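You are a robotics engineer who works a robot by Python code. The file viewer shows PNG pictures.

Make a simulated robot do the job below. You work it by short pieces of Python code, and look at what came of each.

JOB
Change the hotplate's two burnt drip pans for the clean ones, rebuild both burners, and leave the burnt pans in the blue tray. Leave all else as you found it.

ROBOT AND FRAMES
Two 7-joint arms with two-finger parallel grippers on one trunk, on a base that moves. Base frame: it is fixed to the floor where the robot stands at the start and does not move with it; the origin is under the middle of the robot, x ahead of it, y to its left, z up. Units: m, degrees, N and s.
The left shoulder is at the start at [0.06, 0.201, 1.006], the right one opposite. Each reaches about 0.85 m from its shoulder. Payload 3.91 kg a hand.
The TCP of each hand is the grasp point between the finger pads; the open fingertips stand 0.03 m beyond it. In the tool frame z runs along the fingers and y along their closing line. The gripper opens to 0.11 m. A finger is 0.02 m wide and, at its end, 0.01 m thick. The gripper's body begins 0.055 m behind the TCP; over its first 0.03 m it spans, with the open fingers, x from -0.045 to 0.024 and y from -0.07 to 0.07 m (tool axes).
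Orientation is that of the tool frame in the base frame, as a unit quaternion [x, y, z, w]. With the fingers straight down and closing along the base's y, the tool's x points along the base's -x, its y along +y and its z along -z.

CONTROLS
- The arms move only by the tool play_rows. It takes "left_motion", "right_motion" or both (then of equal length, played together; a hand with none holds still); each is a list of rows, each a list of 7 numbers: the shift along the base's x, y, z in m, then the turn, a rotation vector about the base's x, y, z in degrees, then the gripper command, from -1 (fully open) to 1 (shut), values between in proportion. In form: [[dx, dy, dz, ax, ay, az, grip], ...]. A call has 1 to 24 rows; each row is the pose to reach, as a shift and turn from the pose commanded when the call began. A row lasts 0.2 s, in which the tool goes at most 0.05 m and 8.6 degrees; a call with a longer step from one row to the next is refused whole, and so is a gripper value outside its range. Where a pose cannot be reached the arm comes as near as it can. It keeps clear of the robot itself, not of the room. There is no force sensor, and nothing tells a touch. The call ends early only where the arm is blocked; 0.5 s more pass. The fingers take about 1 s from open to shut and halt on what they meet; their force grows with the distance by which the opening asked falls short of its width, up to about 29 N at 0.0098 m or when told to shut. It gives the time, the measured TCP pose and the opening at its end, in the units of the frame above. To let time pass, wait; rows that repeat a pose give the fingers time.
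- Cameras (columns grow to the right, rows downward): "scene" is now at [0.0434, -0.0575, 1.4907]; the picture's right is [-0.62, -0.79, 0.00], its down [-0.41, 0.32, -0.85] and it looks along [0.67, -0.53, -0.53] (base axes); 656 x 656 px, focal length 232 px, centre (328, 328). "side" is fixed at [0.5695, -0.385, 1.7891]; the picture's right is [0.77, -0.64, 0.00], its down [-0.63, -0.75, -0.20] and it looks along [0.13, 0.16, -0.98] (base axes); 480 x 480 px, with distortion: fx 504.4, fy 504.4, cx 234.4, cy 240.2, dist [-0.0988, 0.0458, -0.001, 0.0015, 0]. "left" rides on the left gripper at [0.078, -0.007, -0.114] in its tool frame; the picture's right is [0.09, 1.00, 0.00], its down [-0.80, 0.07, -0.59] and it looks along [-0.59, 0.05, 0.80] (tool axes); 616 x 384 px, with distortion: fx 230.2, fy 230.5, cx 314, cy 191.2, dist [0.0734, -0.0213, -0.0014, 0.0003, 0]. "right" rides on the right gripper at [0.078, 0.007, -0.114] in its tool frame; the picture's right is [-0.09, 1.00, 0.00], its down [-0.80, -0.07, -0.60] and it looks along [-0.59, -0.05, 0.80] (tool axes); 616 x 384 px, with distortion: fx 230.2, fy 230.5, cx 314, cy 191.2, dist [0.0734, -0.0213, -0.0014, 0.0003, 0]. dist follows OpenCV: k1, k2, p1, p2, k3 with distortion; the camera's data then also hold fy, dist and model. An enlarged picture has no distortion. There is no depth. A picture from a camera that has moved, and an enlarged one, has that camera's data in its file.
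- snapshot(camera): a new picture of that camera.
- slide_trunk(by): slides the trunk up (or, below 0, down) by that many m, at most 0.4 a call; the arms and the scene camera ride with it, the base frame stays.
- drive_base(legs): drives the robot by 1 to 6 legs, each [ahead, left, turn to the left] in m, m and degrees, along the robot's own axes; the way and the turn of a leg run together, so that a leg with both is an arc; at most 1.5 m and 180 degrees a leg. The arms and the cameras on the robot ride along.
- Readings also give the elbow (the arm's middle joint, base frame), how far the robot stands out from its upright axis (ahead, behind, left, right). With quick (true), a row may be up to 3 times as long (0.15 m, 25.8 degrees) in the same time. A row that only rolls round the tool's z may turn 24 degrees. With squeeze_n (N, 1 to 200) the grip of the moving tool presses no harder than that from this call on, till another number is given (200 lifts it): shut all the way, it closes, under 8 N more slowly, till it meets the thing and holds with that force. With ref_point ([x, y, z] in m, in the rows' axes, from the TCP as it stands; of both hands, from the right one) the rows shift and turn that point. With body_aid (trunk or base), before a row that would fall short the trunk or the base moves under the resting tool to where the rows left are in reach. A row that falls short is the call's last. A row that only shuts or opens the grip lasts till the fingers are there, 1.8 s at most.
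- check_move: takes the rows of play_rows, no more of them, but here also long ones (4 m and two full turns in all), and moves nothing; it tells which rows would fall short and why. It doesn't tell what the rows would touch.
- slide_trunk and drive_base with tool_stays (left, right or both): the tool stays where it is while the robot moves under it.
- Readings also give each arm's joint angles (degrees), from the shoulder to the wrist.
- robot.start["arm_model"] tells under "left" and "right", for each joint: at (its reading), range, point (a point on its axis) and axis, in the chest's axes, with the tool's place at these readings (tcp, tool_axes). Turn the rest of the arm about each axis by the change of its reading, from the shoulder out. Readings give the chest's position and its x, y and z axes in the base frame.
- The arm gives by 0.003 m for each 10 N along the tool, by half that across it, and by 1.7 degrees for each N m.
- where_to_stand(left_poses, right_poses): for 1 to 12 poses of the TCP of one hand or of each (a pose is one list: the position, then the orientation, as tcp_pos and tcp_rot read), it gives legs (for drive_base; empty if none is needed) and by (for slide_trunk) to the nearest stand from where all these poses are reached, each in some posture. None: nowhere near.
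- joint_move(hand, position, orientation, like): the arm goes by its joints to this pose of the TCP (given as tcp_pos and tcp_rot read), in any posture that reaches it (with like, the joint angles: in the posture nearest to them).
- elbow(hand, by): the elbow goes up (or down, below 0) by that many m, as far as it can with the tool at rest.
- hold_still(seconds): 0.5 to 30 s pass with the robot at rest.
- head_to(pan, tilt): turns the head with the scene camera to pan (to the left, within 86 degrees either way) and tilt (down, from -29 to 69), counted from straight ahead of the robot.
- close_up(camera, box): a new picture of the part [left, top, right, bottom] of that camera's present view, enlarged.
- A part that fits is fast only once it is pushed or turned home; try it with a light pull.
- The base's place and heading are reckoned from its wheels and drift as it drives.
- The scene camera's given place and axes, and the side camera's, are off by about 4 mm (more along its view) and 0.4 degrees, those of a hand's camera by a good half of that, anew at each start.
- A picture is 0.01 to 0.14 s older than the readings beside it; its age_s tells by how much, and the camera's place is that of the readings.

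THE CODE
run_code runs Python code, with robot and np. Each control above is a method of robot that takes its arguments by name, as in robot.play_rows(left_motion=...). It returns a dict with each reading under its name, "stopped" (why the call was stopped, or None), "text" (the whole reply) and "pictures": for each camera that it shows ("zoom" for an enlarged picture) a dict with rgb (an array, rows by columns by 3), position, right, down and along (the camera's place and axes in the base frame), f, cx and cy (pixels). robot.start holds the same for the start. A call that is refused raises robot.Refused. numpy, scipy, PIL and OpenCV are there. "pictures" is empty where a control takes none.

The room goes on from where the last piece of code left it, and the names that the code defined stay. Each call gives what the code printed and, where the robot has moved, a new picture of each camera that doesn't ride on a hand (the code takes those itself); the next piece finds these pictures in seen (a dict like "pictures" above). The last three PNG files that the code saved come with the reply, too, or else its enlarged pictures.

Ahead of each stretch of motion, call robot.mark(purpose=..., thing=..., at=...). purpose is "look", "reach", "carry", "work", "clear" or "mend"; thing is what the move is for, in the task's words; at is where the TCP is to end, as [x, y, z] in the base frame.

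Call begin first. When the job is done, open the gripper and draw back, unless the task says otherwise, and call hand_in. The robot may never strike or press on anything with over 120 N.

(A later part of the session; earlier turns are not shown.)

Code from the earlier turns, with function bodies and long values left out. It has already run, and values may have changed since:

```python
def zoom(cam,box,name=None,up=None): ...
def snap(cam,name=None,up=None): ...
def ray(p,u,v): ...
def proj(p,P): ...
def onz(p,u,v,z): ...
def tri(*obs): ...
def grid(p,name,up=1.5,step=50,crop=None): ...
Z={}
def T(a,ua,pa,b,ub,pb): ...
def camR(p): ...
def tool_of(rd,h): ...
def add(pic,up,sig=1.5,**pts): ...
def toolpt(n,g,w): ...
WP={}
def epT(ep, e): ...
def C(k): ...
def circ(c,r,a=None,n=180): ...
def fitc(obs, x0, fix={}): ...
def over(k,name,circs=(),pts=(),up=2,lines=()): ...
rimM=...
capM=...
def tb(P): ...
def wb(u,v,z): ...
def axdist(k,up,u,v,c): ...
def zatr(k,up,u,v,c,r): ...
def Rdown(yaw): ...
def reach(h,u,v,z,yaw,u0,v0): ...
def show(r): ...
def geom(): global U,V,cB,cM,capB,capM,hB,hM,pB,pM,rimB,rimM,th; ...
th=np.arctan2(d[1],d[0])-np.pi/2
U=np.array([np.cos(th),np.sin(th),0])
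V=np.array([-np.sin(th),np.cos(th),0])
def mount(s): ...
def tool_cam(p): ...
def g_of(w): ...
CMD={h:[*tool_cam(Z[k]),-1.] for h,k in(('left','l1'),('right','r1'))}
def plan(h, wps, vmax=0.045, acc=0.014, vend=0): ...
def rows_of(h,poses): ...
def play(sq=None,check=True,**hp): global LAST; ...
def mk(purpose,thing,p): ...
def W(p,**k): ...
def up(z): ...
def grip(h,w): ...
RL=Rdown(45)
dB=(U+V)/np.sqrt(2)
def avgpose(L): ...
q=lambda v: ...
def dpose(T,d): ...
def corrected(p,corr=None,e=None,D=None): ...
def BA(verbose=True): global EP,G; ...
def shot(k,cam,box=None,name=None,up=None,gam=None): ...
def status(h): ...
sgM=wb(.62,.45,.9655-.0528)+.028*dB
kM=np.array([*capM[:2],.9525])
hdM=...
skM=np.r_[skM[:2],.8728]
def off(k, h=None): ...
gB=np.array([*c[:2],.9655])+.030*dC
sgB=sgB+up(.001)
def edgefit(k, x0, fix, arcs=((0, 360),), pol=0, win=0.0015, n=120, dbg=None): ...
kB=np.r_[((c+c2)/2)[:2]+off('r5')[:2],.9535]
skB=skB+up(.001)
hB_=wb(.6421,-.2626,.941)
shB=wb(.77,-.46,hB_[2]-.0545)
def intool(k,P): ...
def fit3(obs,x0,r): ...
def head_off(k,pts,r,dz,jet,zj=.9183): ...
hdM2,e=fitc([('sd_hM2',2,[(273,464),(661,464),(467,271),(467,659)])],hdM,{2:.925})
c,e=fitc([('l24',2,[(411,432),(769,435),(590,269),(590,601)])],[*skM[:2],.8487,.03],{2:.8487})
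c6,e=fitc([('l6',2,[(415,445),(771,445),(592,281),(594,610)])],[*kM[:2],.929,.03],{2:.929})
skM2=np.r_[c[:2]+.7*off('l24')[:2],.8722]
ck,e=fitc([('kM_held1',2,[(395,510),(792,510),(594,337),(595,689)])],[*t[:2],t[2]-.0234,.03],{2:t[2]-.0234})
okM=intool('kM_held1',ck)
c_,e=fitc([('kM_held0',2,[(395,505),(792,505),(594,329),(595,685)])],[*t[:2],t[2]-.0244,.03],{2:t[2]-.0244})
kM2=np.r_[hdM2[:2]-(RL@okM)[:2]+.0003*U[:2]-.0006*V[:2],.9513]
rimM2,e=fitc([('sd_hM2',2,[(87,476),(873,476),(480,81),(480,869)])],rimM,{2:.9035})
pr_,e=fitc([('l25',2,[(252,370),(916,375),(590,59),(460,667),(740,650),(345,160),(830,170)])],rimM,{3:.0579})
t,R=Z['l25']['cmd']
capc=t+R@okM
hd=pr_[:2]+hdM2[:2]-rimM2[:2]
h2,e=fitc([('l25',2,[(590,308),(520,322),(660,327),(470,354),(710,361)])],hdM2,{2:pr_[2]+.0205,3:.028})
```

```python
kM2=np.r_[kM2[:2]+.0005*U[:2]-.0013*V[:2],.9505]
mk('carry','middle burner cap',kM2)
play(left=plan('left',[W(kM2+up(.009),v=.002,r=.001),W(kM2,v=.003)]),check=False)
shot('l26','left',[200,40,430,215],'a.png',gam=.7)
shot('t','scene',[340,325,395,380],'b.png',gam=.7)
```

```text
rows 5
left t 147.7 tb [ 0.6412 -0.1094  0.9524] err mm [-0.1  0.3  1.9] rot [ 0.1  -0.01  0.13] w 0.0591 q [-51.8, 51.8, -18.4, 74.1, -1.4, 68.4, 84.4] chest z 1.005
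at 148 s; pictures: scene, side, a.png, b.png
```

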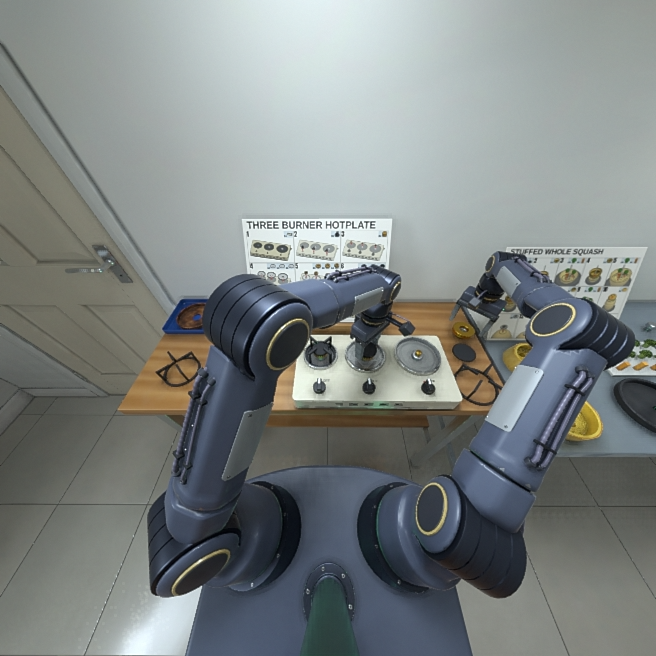

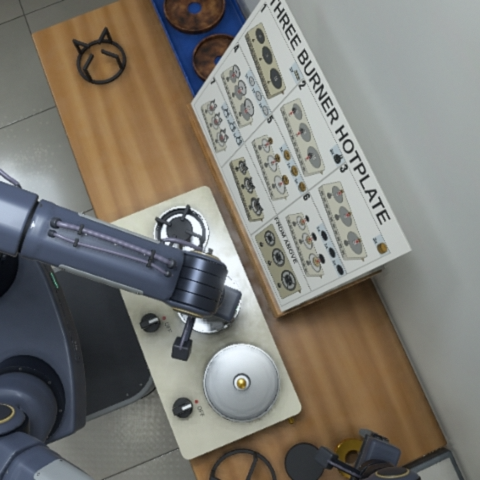

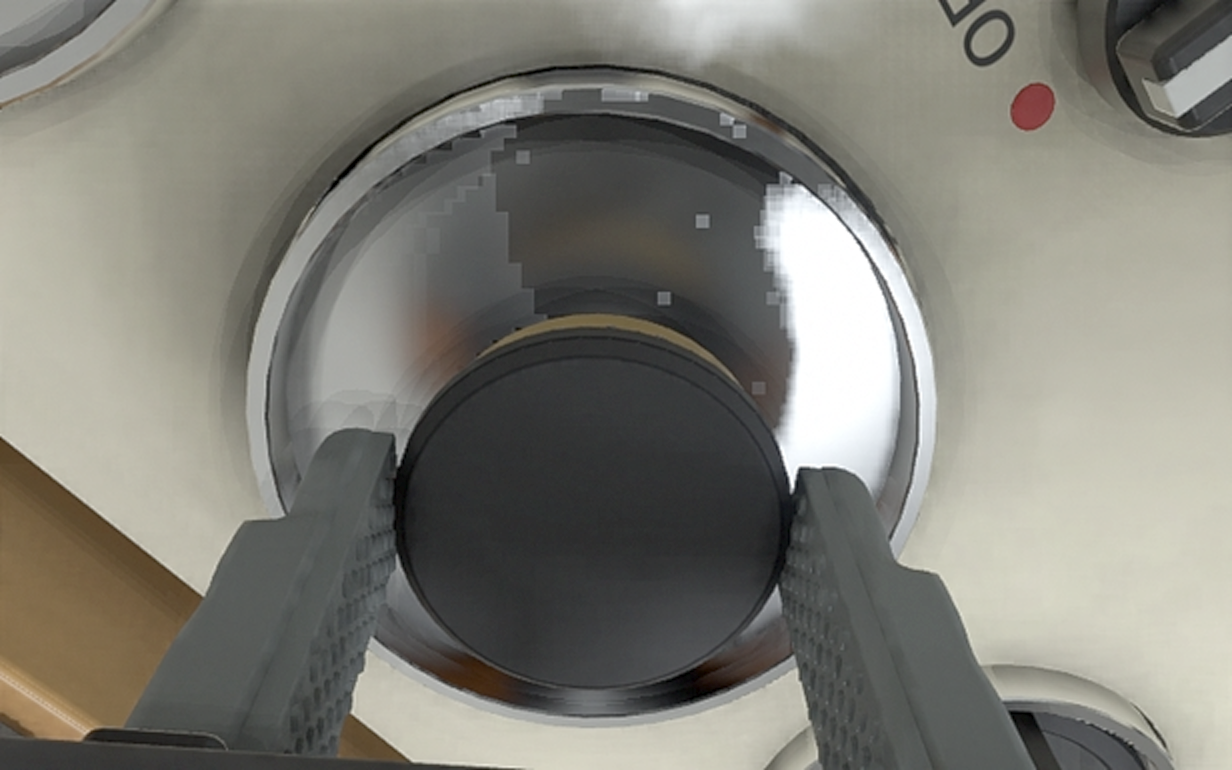

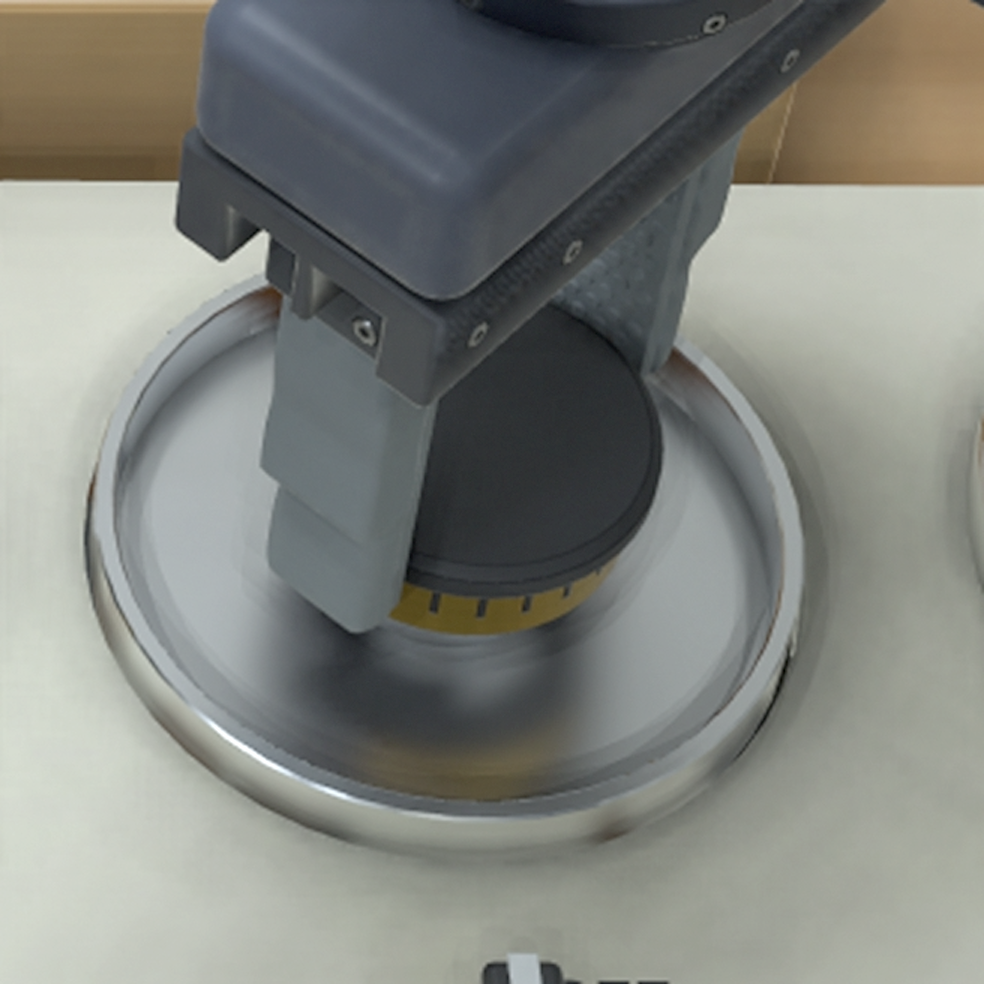

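```python
mk('clear','middle burner cap',kM2+up(.04))
play(left=[(kM2+up(.0007),RL,g_of(.078))],check=False)
shot('l27','left',[200,40,430,215],'b.png',gam=.7)
mk('reach','middle burner grate',sgM)
play(left=plan('left',[W(kM2+up(.012),v=.012,r=0),W(np.r_[kM2[:2],1.012],r=.035,r2=.035),W(np.r_[sgM[:2],1.0],r=.09,r2=.05,g=g_of(.032)),W(sgM+up(.028))]),sq=200)
shot('l28','left',[170,0,460,215],'a.png',gam=.65)
shot('sc_kM2','scene',[340,325,395,380],'c.png',gam=.7); shot('sd_kM2','side',[168,260,248,340])
```

```text
rows 1
left t 148.5 tb [ 0.641  -0.1081  0.9512] err mm [-0.3  1.6  0. ] rot [0.25 0.08 0.12] w 0.0779 q [-51.7, 51.7, -18.4, 74.2, -1.5, 68.3, 84.3] chest z 1.0049
rows 19
left t 153.5 tb [0.6419 0.4702 0.9412] err mm [2.1 0.4 0.5] rot [ 0.01 -0.11  0.25] w 0.032 q [4.2, 27.8, -35.2, 80.9, -0.7, 63.9, 11.0] chest z 1.0062
at 153 s; pictures: scene, side, b.png, a.png, c.png
```

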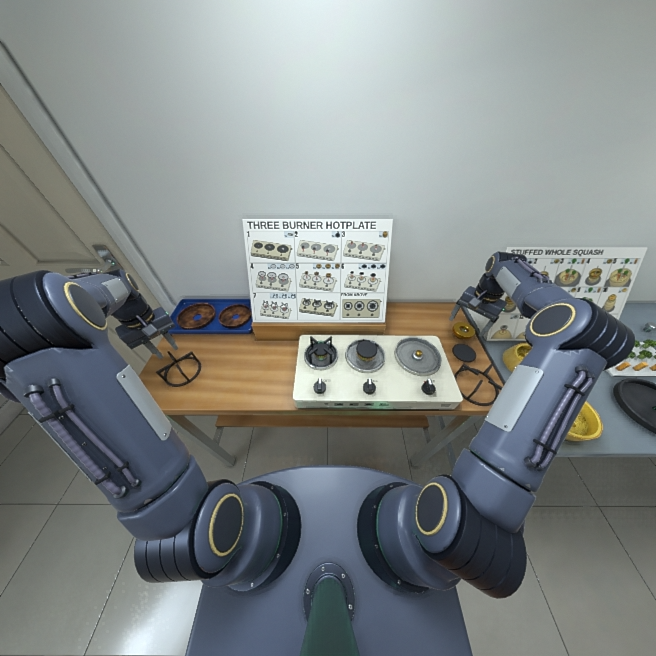

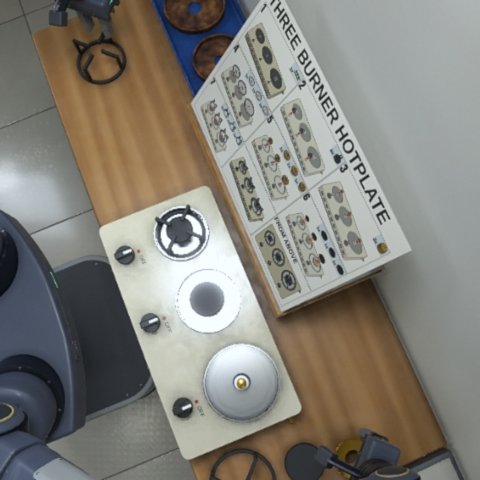

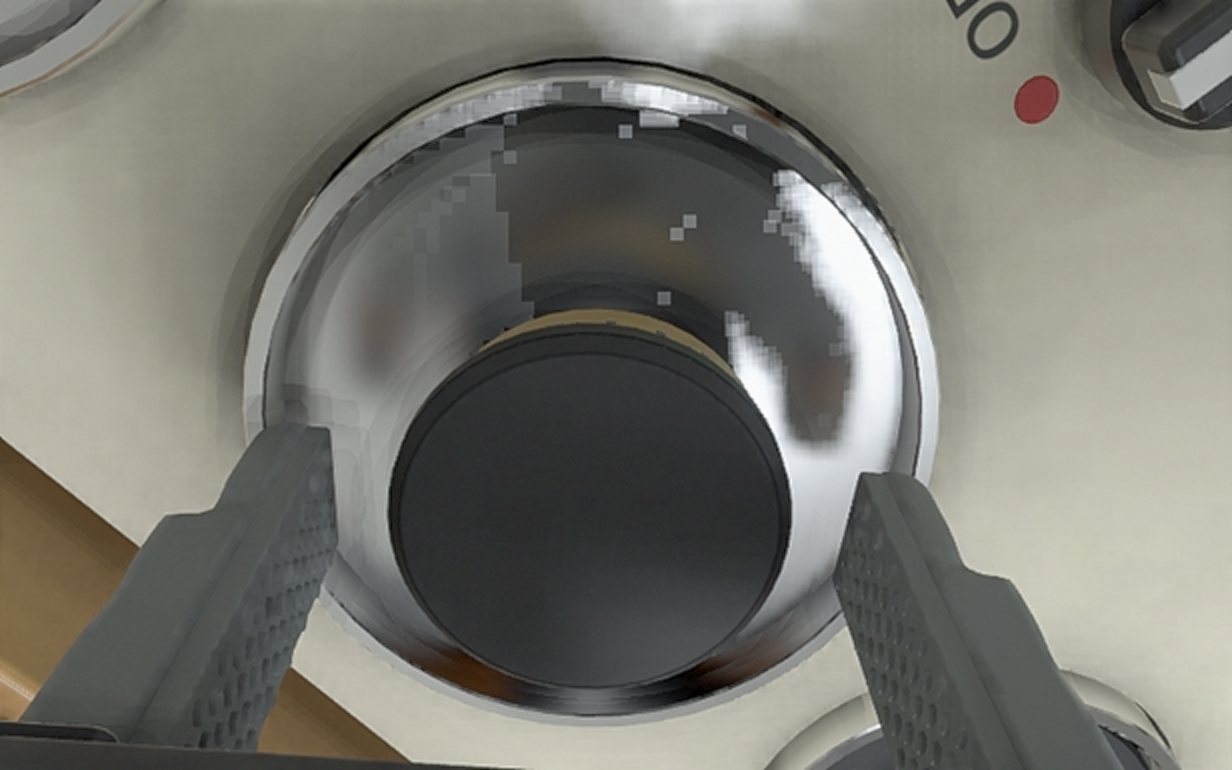

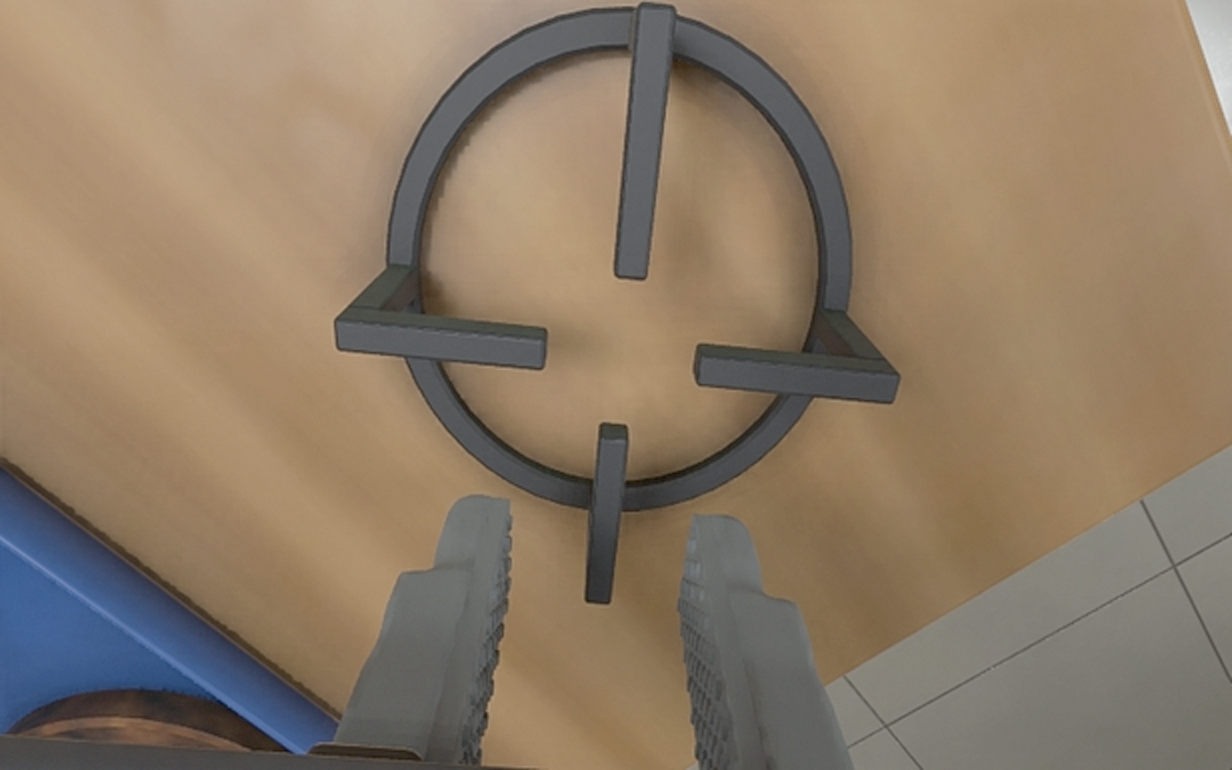

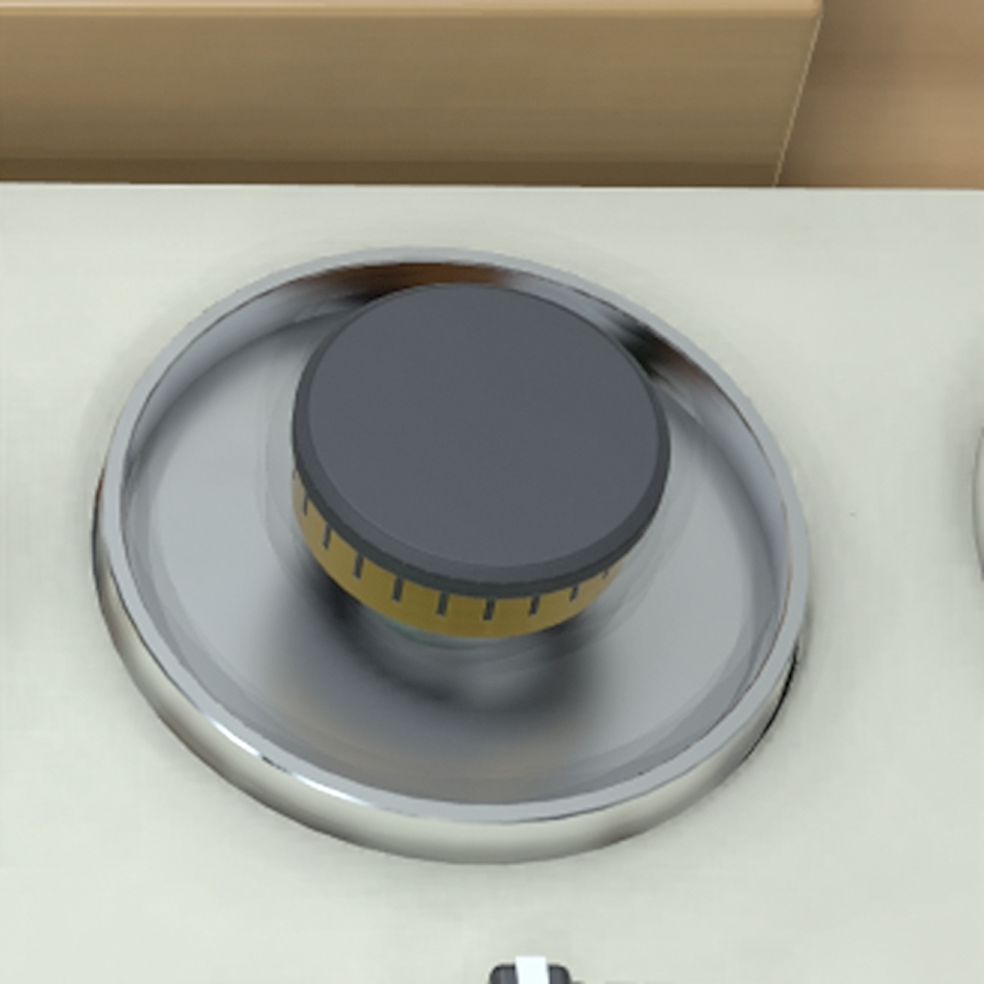

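```python
c=edgefit('sd_kM2',[*hdM2[:2],.9293,.03],{2:.9293},pol=1,win=.003)
Z['sc_kM2']['_x']=0
j=onz(C('sc_kM2'),531/1.5,957/1.5,WP['kMf'][2]); print('scene shift',(WP['kMf']-j)*1000)
c2,e=fitc([('sc_kM2',1.5,[(292,425),(671,445),(465,282),(490,587)])],capM,{2:.9293}); print(tb(c2[:3]+WP['kMf']-j),c2[3],e)
pts={'Di':(631,278),'Bi':(613,437),'Bo':(598,603),'Co':(336,336),'Ci':(543,354),'Ai':(701,372),'Ao':(897,389)}
P={k:onz(C('l28'),u/2,v/2,.8935) for k,(u,v) in pts.items()}
c=(P['Ai']+P['Ci']+P['Di']+P['Bi']+P['Ao']+P['Co'])/6; print(tb(c),np.linalg.norm(P['Ao']-P['Co']),tb(off('l28')))
d=P['Bo']-P['Di']; print(np.degrees(np.arctan2(d[1],d[0])-th))
sgM2=np.r_[c[:2]+.7*off('l28')[:2],.9125]+.028*dB
mk('reach','middle burner grate',sgM2)
play(left=plan('left',[W(sgM2,v=.014)])+[(sgM2,RL,1.)],sq=200)
shot('gM_held1','left',[170,0,460,215],'a.png',gam=.65)
```

```text
sd_kM2 fit [ 0.5788 -0.2965  0.9293  0.03  ] tb [ 0.6412 -0.1085  0.9293] n 119 med 0.09
scene shift [-0.208   0.4503  0.    ]
[ 0.6415 -0.1082  0.9293] 0.030206072376829422 [-0.1  -0.09  0.09  0.1 ]
[0.6184 0.4498 0.8935] 0.10374262039852737 [-0.0014 -0.0003 -0.0003]
44.83132131990355
rows 4
left t 155.2 tb [0.6376 0.4699 0.9132] err mm [0.3 0.5 0.7] rot [-0.04 -0.04  0.25] w 0.0056 q [5.7, 29.4, -34.7, 83.7, 0.1, 59.5, 10.1] chest z 1.0062
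at 155 s; pictures: scene, side, a.png
```

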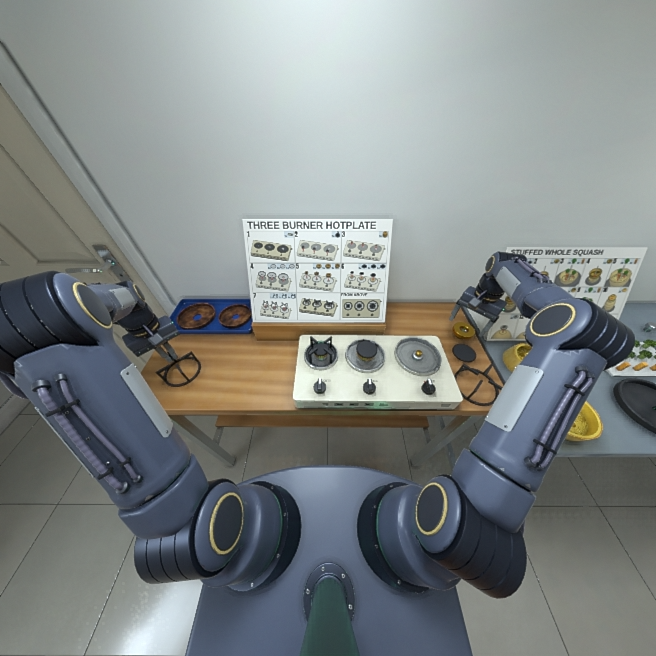

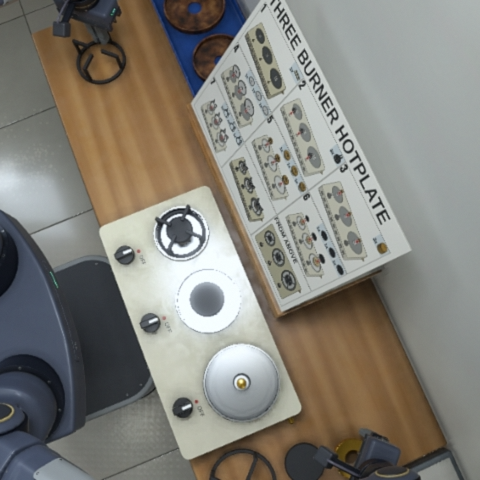

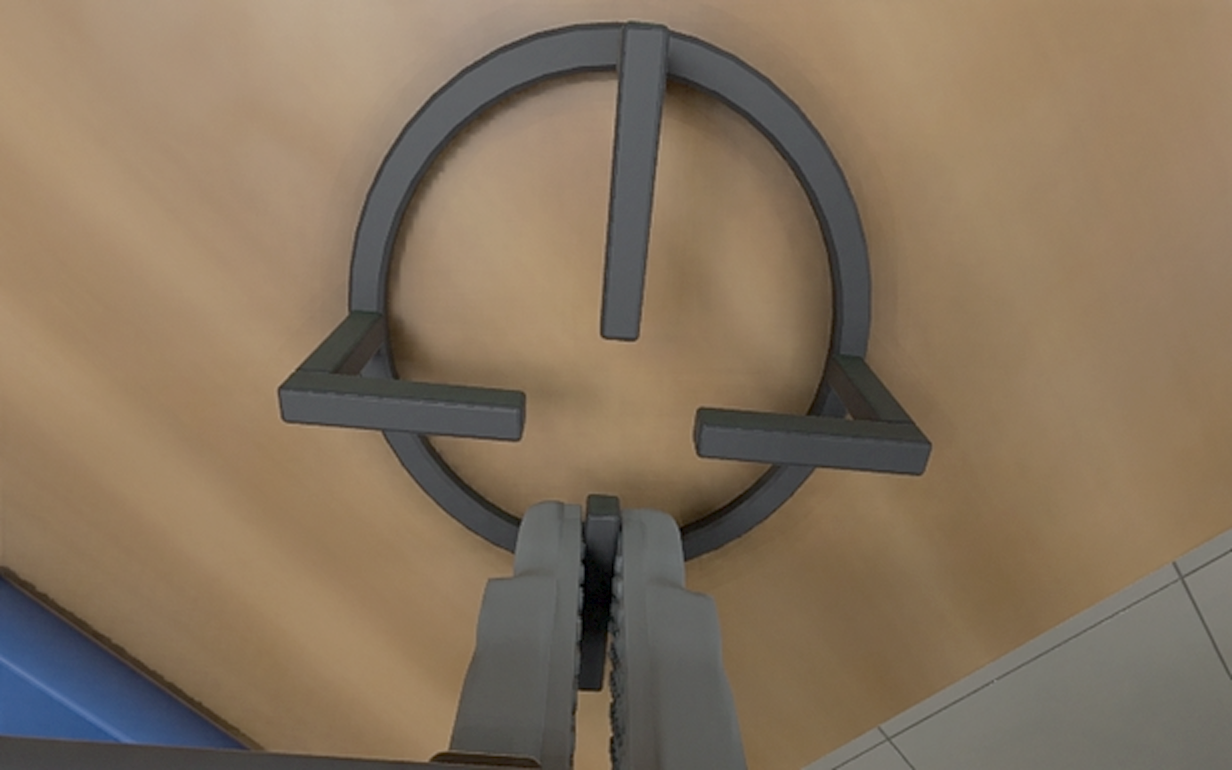

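```python
gM2=np.r_[rimM2[:2]-.0008*V[:2],.9650]+.0274*dB
mk('carry','middle burner grate',gM2)
play(left=plan('left',[W(sgM2+up(.012),v=.01,r=0),W(np.r_[sgM2[:2],1.04],r=.09,r2=.1),W(np.r_[gM2[:2],1.053],r=.04,r2=.025),W(gM2+up(.045),r=0),W(gM2+up(.016),v=.012)]))
shot('l29','left',[170,0,460,215],'a.png',gam=.7)
shot('t','scene',[340,325,395,380],'b.png',gam=.7)
```

```text
rows 21
left t 160.5 tb [ 0.6609 -0.0869  0.9822] err mm [-0.4  1.1  1.2] rot [ 0.13 -0.07  0.17] w 0.0056 q [-49.2, 49.7, -18.5, 70.3, -2.4, 73.2, 81.7] chest z 1.0064
at 161 s; pictures: scene, side, a.png, b.png
```

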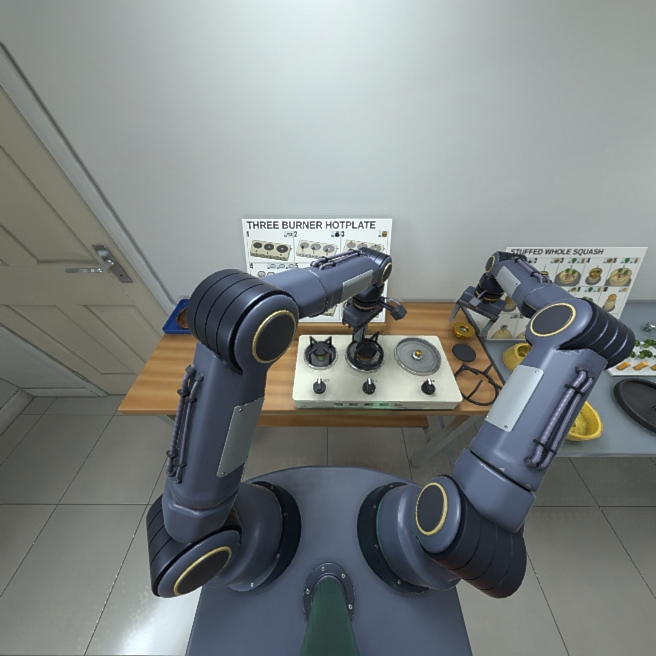

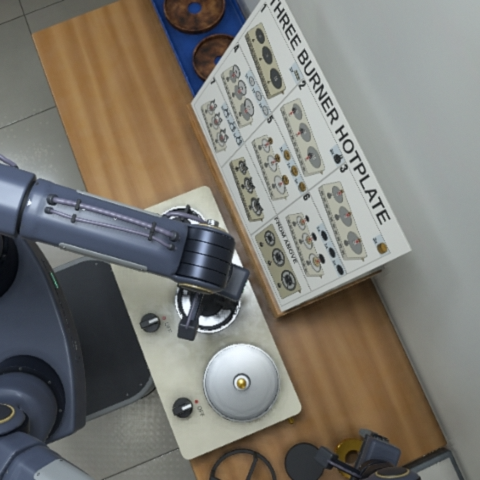

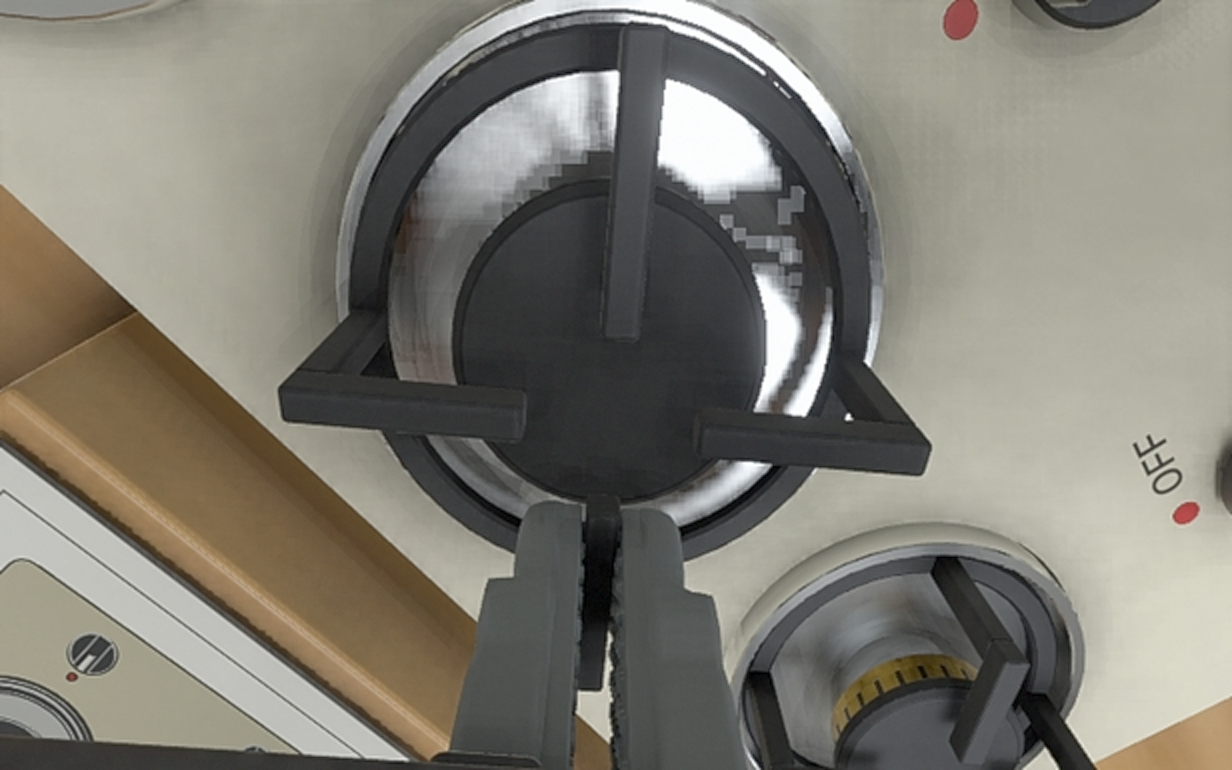

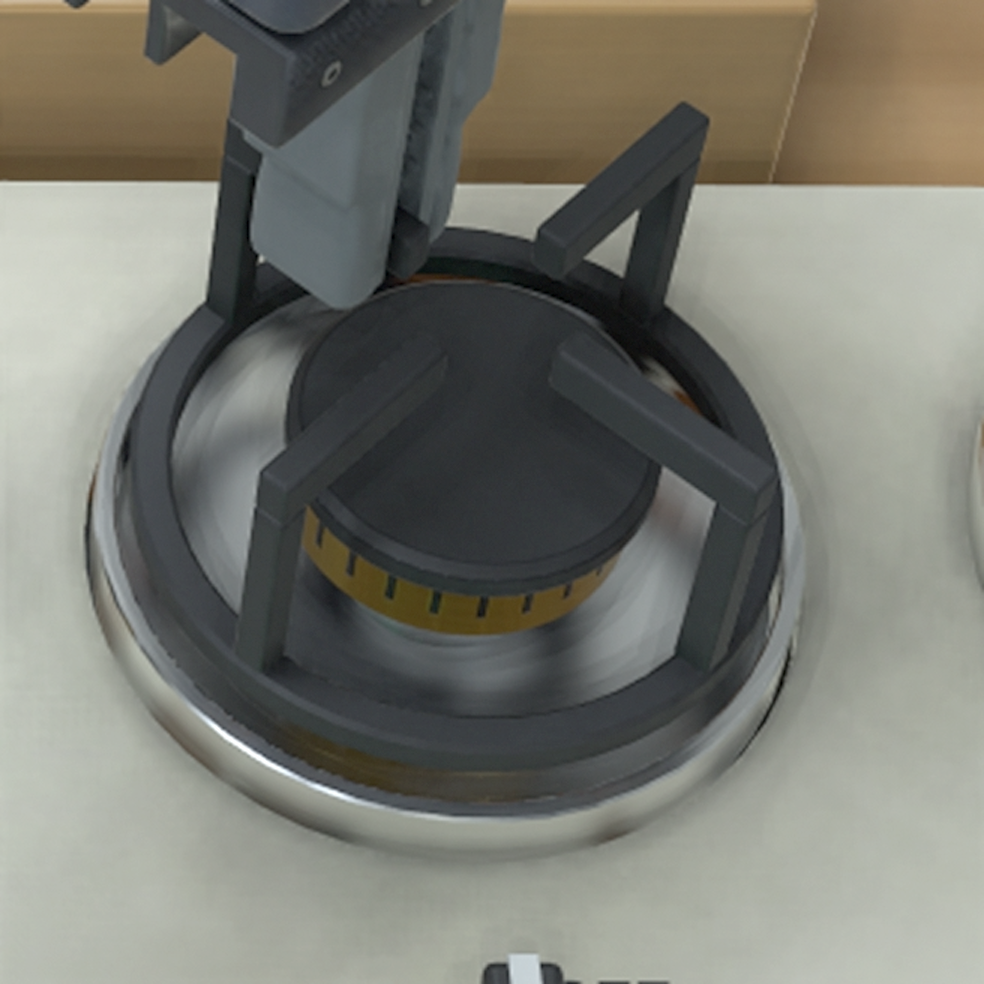

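```python
t=Z['l29']['cmd'][0]
pts={'Di':(621,341),'Co':(281,406),'Ci':(520,427),'Ai':(702,443),'Ao':(927,459),'Bo':(589,690),'Do':(644,27)}
P={k:onz(C('l29'),u/2,v/2,t[2]-.0194) for k,(u,v) in pts.items()}; gc=(P['Co']+P['Ci']+P['Ai']+P['Ao'])/4; print(tb(gc),np.linalg.norm(P['Ao']-P['Co']),intool('l29',gc))
dd=(onz(C('l29'),960/2,18/2,WP['dotM'][2])-WP['dotM']+onz(C('l29'),1185/2,512/2,WP['dotM'][2])-WP['dotS'])/2; print('seen shift',tb(dd)*1000)
d=rimM2[:2]+dd[:2]-gc[:2]; print('pan-grate mm',tb(np.r_[d,0])*1000)
assert np.linalg.norm(d)<.003
gM2=np.r_[gM2[:2]+.7*d,.9643]
mk('carry','middle burner grate',gM2)
play(left=plan('left',[W(gM2,v=.005)]),check=False)
shot('l30','left',[170,0,460,215],'a.png',gam=.7)
shot('t','scene',[340,325,395,380],'b.png',gam=.7)
```

```text
[ 0.6417 -0.1065  0.9624] 0.10340886926040041 [0.0273 0.     0.0194]
seen shift [-0.1488 -0.699   0.5552]
pan-grate mm [-0.0063 -0.7306  0.    ]
rows 4
left t 161.6 tb [ 0.6616 -0.0871  0.966 ] err mm [0.4 1.4 1.7] rot [0.09 0.04 0.18] w 0.0056 q [-48.7, 50.7, -18.4, 71.7, -2.3, 70.8, 81.5] chest z 1.0064
at 162 s; pictures: scene, side, a.png, b.png
```

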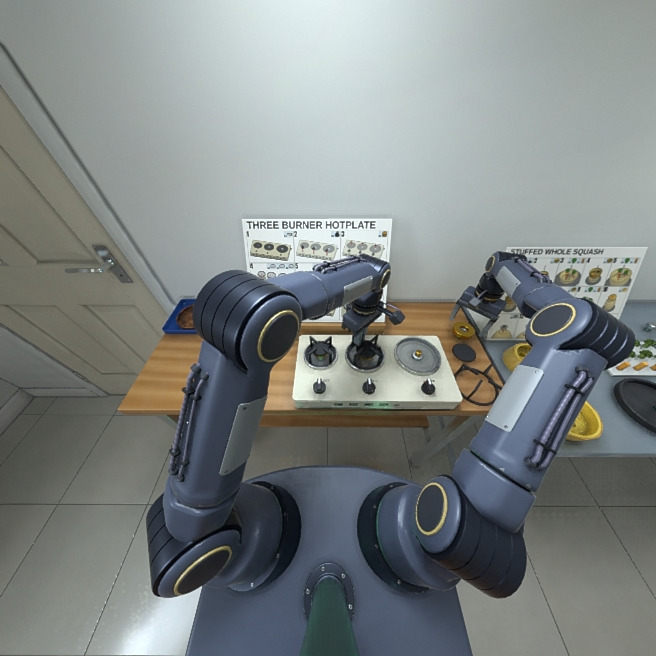

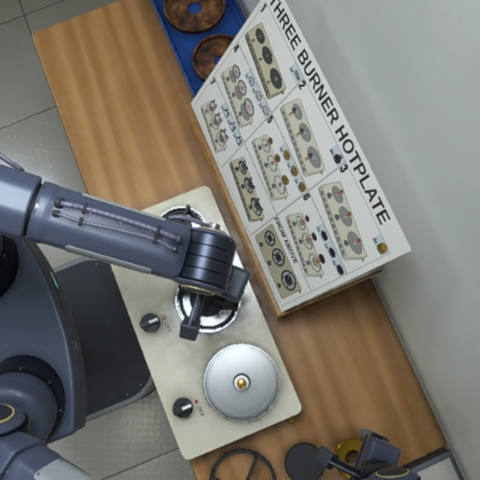

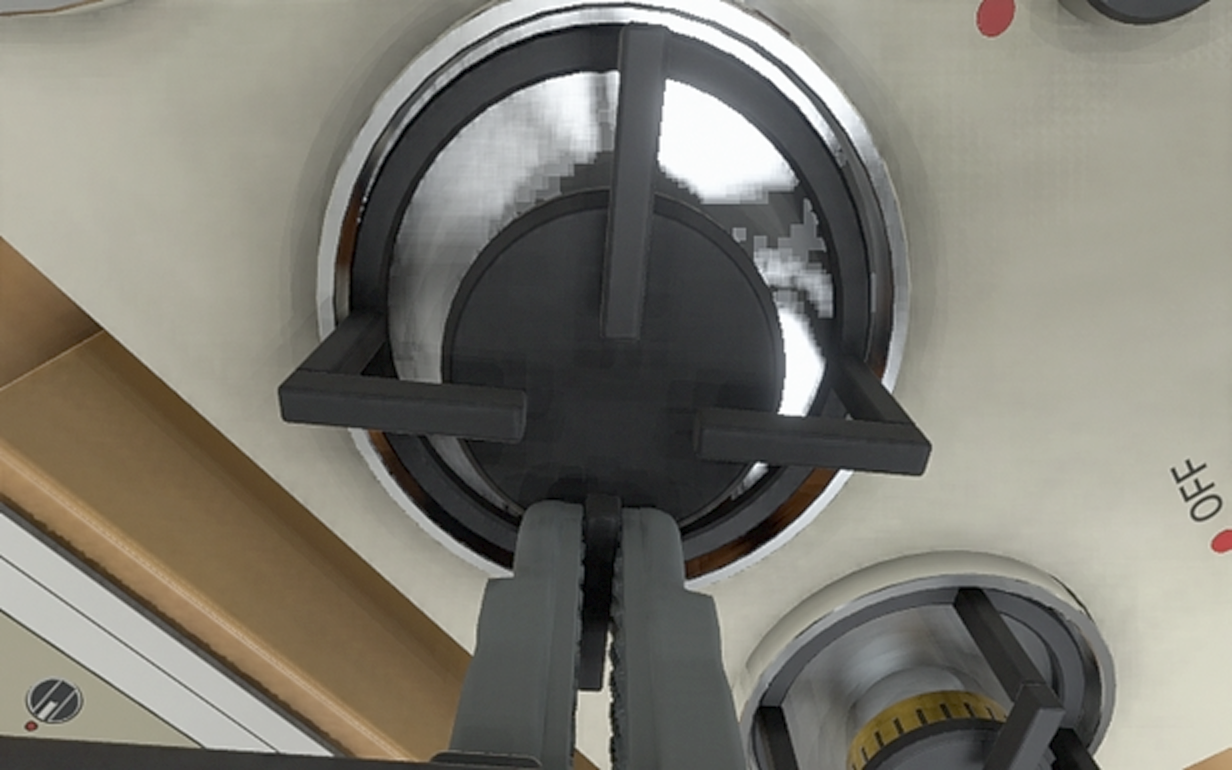

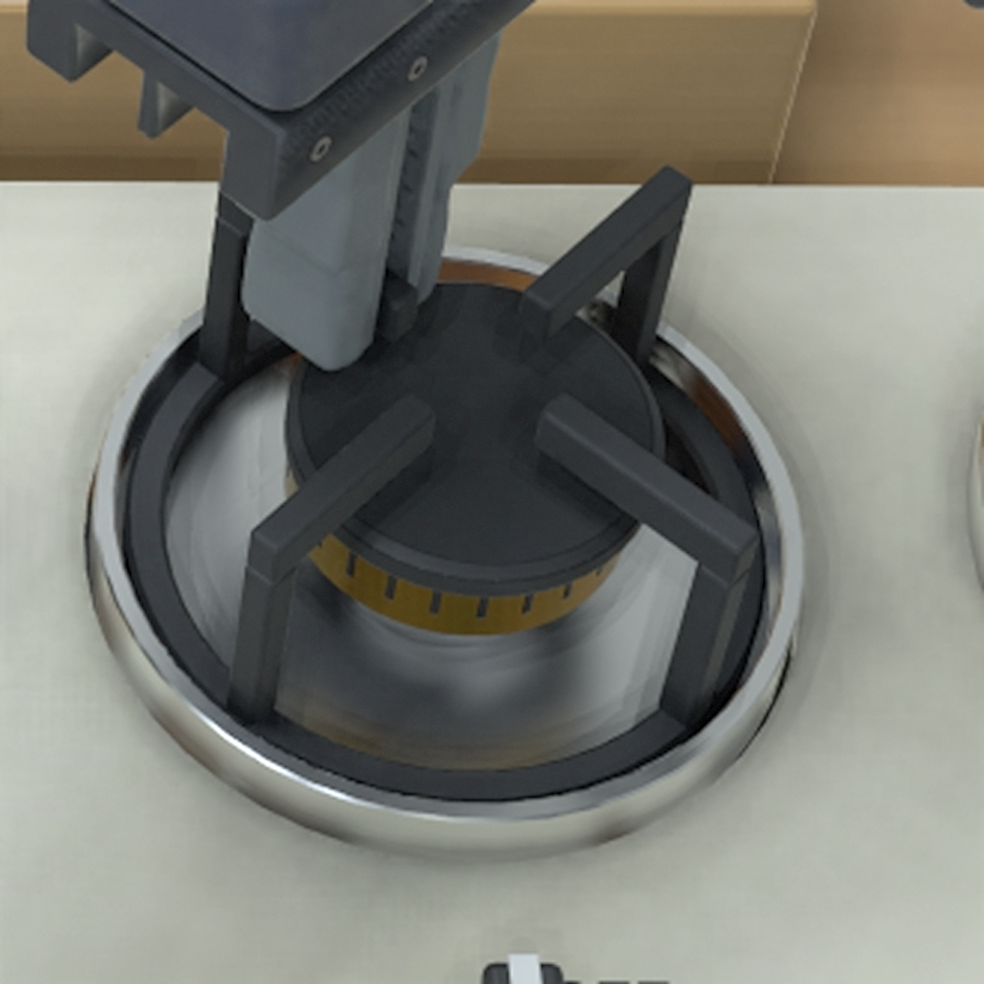

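```python
print(CMD, gM2, tb(gM2))
print(tb(shB),tb(hB_),tb(skB),tb(kB),tb(sgB),tb(gB))
print(WP)
```

```text
{'left': [array([ 0.6039, -0.2835,  0.9643]), array([[-0.8872, -0.4613,  0.    ],
       [-0.4613,  0.8872,  0.    ],
       [ 0.    ,  0.    , -1.    ]]), 1.0], 'right': [array([ 0.5957, -0.6705,  0.9165]), array([[-0.4613,  0.8872,  0.    ],
       [ 0.8872,  0.4613,  0.    ],
       [ 0.    ,  0.    , -1.    ]]), -0.6363636363636362]} [ 0.6039 -0.2835  0.9643] [ 0.6612 -0.0885  0.9643]
[ 0.77   -0.46    0.8865] [ 0.6421 -0.2626  0.941 ] [ 0.69   -0.44    0.8742] [ 0.6418 -0.2613  0.9535] [ 0.5962 -0.4512  0.9125] [ 0.6634 -0.2833  0.9655]
{'gBAi': array([ 0.5258, -0.4298,  0.9466]), 'gBAo': array([ 0.5056, -0.39  ,  0.9472]), 'gBBi': array([ 0.5456, -0.4363,  0.9465]), 'gBBo': array([ 0.5852, -0.4154,  0.9472]), 'gBCi': array([ 0.5391, -0.4553,  0.947 ]), 'gBCo': array([ 0.5596, -0.4952,  0.9475]), 'gBDi': array([ 0.5196, -0.4491,  0.9466]), 'gBDo': array([ 0.4796, -0.4699,  0.9475]), 'gMAi': array([ 0.573 , -0.2819,  0.947 ]), 'gMAo': array([ 0.5558, -0.2493,  0.9474]), 'gMBi': array([ 0.5928, -0.2885,  0.9473]), 'gMBo': array([ 0.6252, -0.2714,  0.9473]), 'gMCi': array([ 0.5864, -0.3079,  0.9468]), 'gMCo': array([ 0.6034, -0.3408,  0.947 ]), 'gMDi': array([ 0.5664, -0.3015,  0.9468]), 'gMDo': array([ 0.5342, -0.3189,  0.9471]), 'kBf': array([ 0.4449, -0.4148,  0.9241]), 'kBn': array([ 0.4305, -0.4101,  0.9238]), 'kMf': array([ 0.4922, -0.2672,  0.9238]), 'kMn': array([ 0.4775, -0.2623,  0.9239]), 'kSf': array([ 0.532 , -0.1432,  0.9236]), 'kSn': array([ 0.5173, -0.1386,  0.9238]), 'pbh': array([ 0.7184, -0.5772,  0.8435]), 'pmh': array([0.6567, 0.0029, 0.8427]), 'v1l': array([ 0.4996, -0.0885,  0.8767]), 'v1r': array([ 0.4911, -0.1113,  0.879 ]), 'v2l': array([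 0.4864, -0.1265,  0.8782]), 'v2r': array([ 0.4792, -0.1494,  0.8784]), 'dotB': array([ 0.4524, -0.4171,  0.8949]), 'dotM': array([ 0.4996, -0.2695,  0.8952]), 'dotS': array([ 0.5392, -0.1454,  0.8941]), 'jetB': array([ 0.5324, -0.4426,  0.9186]), 'jetM': array([ 0.5795, -0.295 ,  0.9178])}
at 162 s; pictures: none, as the robot has not moved
```

```python
pLend=wb(.56,.28,1.04)
mk('clear','middle grate',pLend)
play(left=[(gM2+up(.0007),RL,g_of(.032))],check=False)
ps=plan('left',[W(gM2+up(.075),r=.03,g=g_of(.034)),W(pLend,g=-1)],vmax=.045,acc=.014)
play(left=ps)
shot('s_mid_done','side',[168,260,248,340],'a.png')
shot('c_mid_done','scene',[335,320,400,385],'b.png')
shot('r21','right',[190,30,440,215],'c.png')
```

```text
rows 1
left t 162.4 tb [ 0.6617 -0.087   0.9663] err mm [0.4 1.4 1.3] rot [0.16 0.01 0.25] w 0.0315 q [-48.7, 50.7, -18.4, 71.6, -2.3, 71.0, 81.5] chest z 1.0064
rows 13
left t 166.1 tb [0.5612 0.2778 1.0424] err mm [ 1.2 -2.2  2.4] rot [-0.04 -0.13  0.11] w 0.1084 q [-32.8, 1.6, -31.9, 104.0, -19.8, 75.6, 51.1] chest z 1.0055
at 166 s; pictures: scene, side, a.png, b.png, c.png
```

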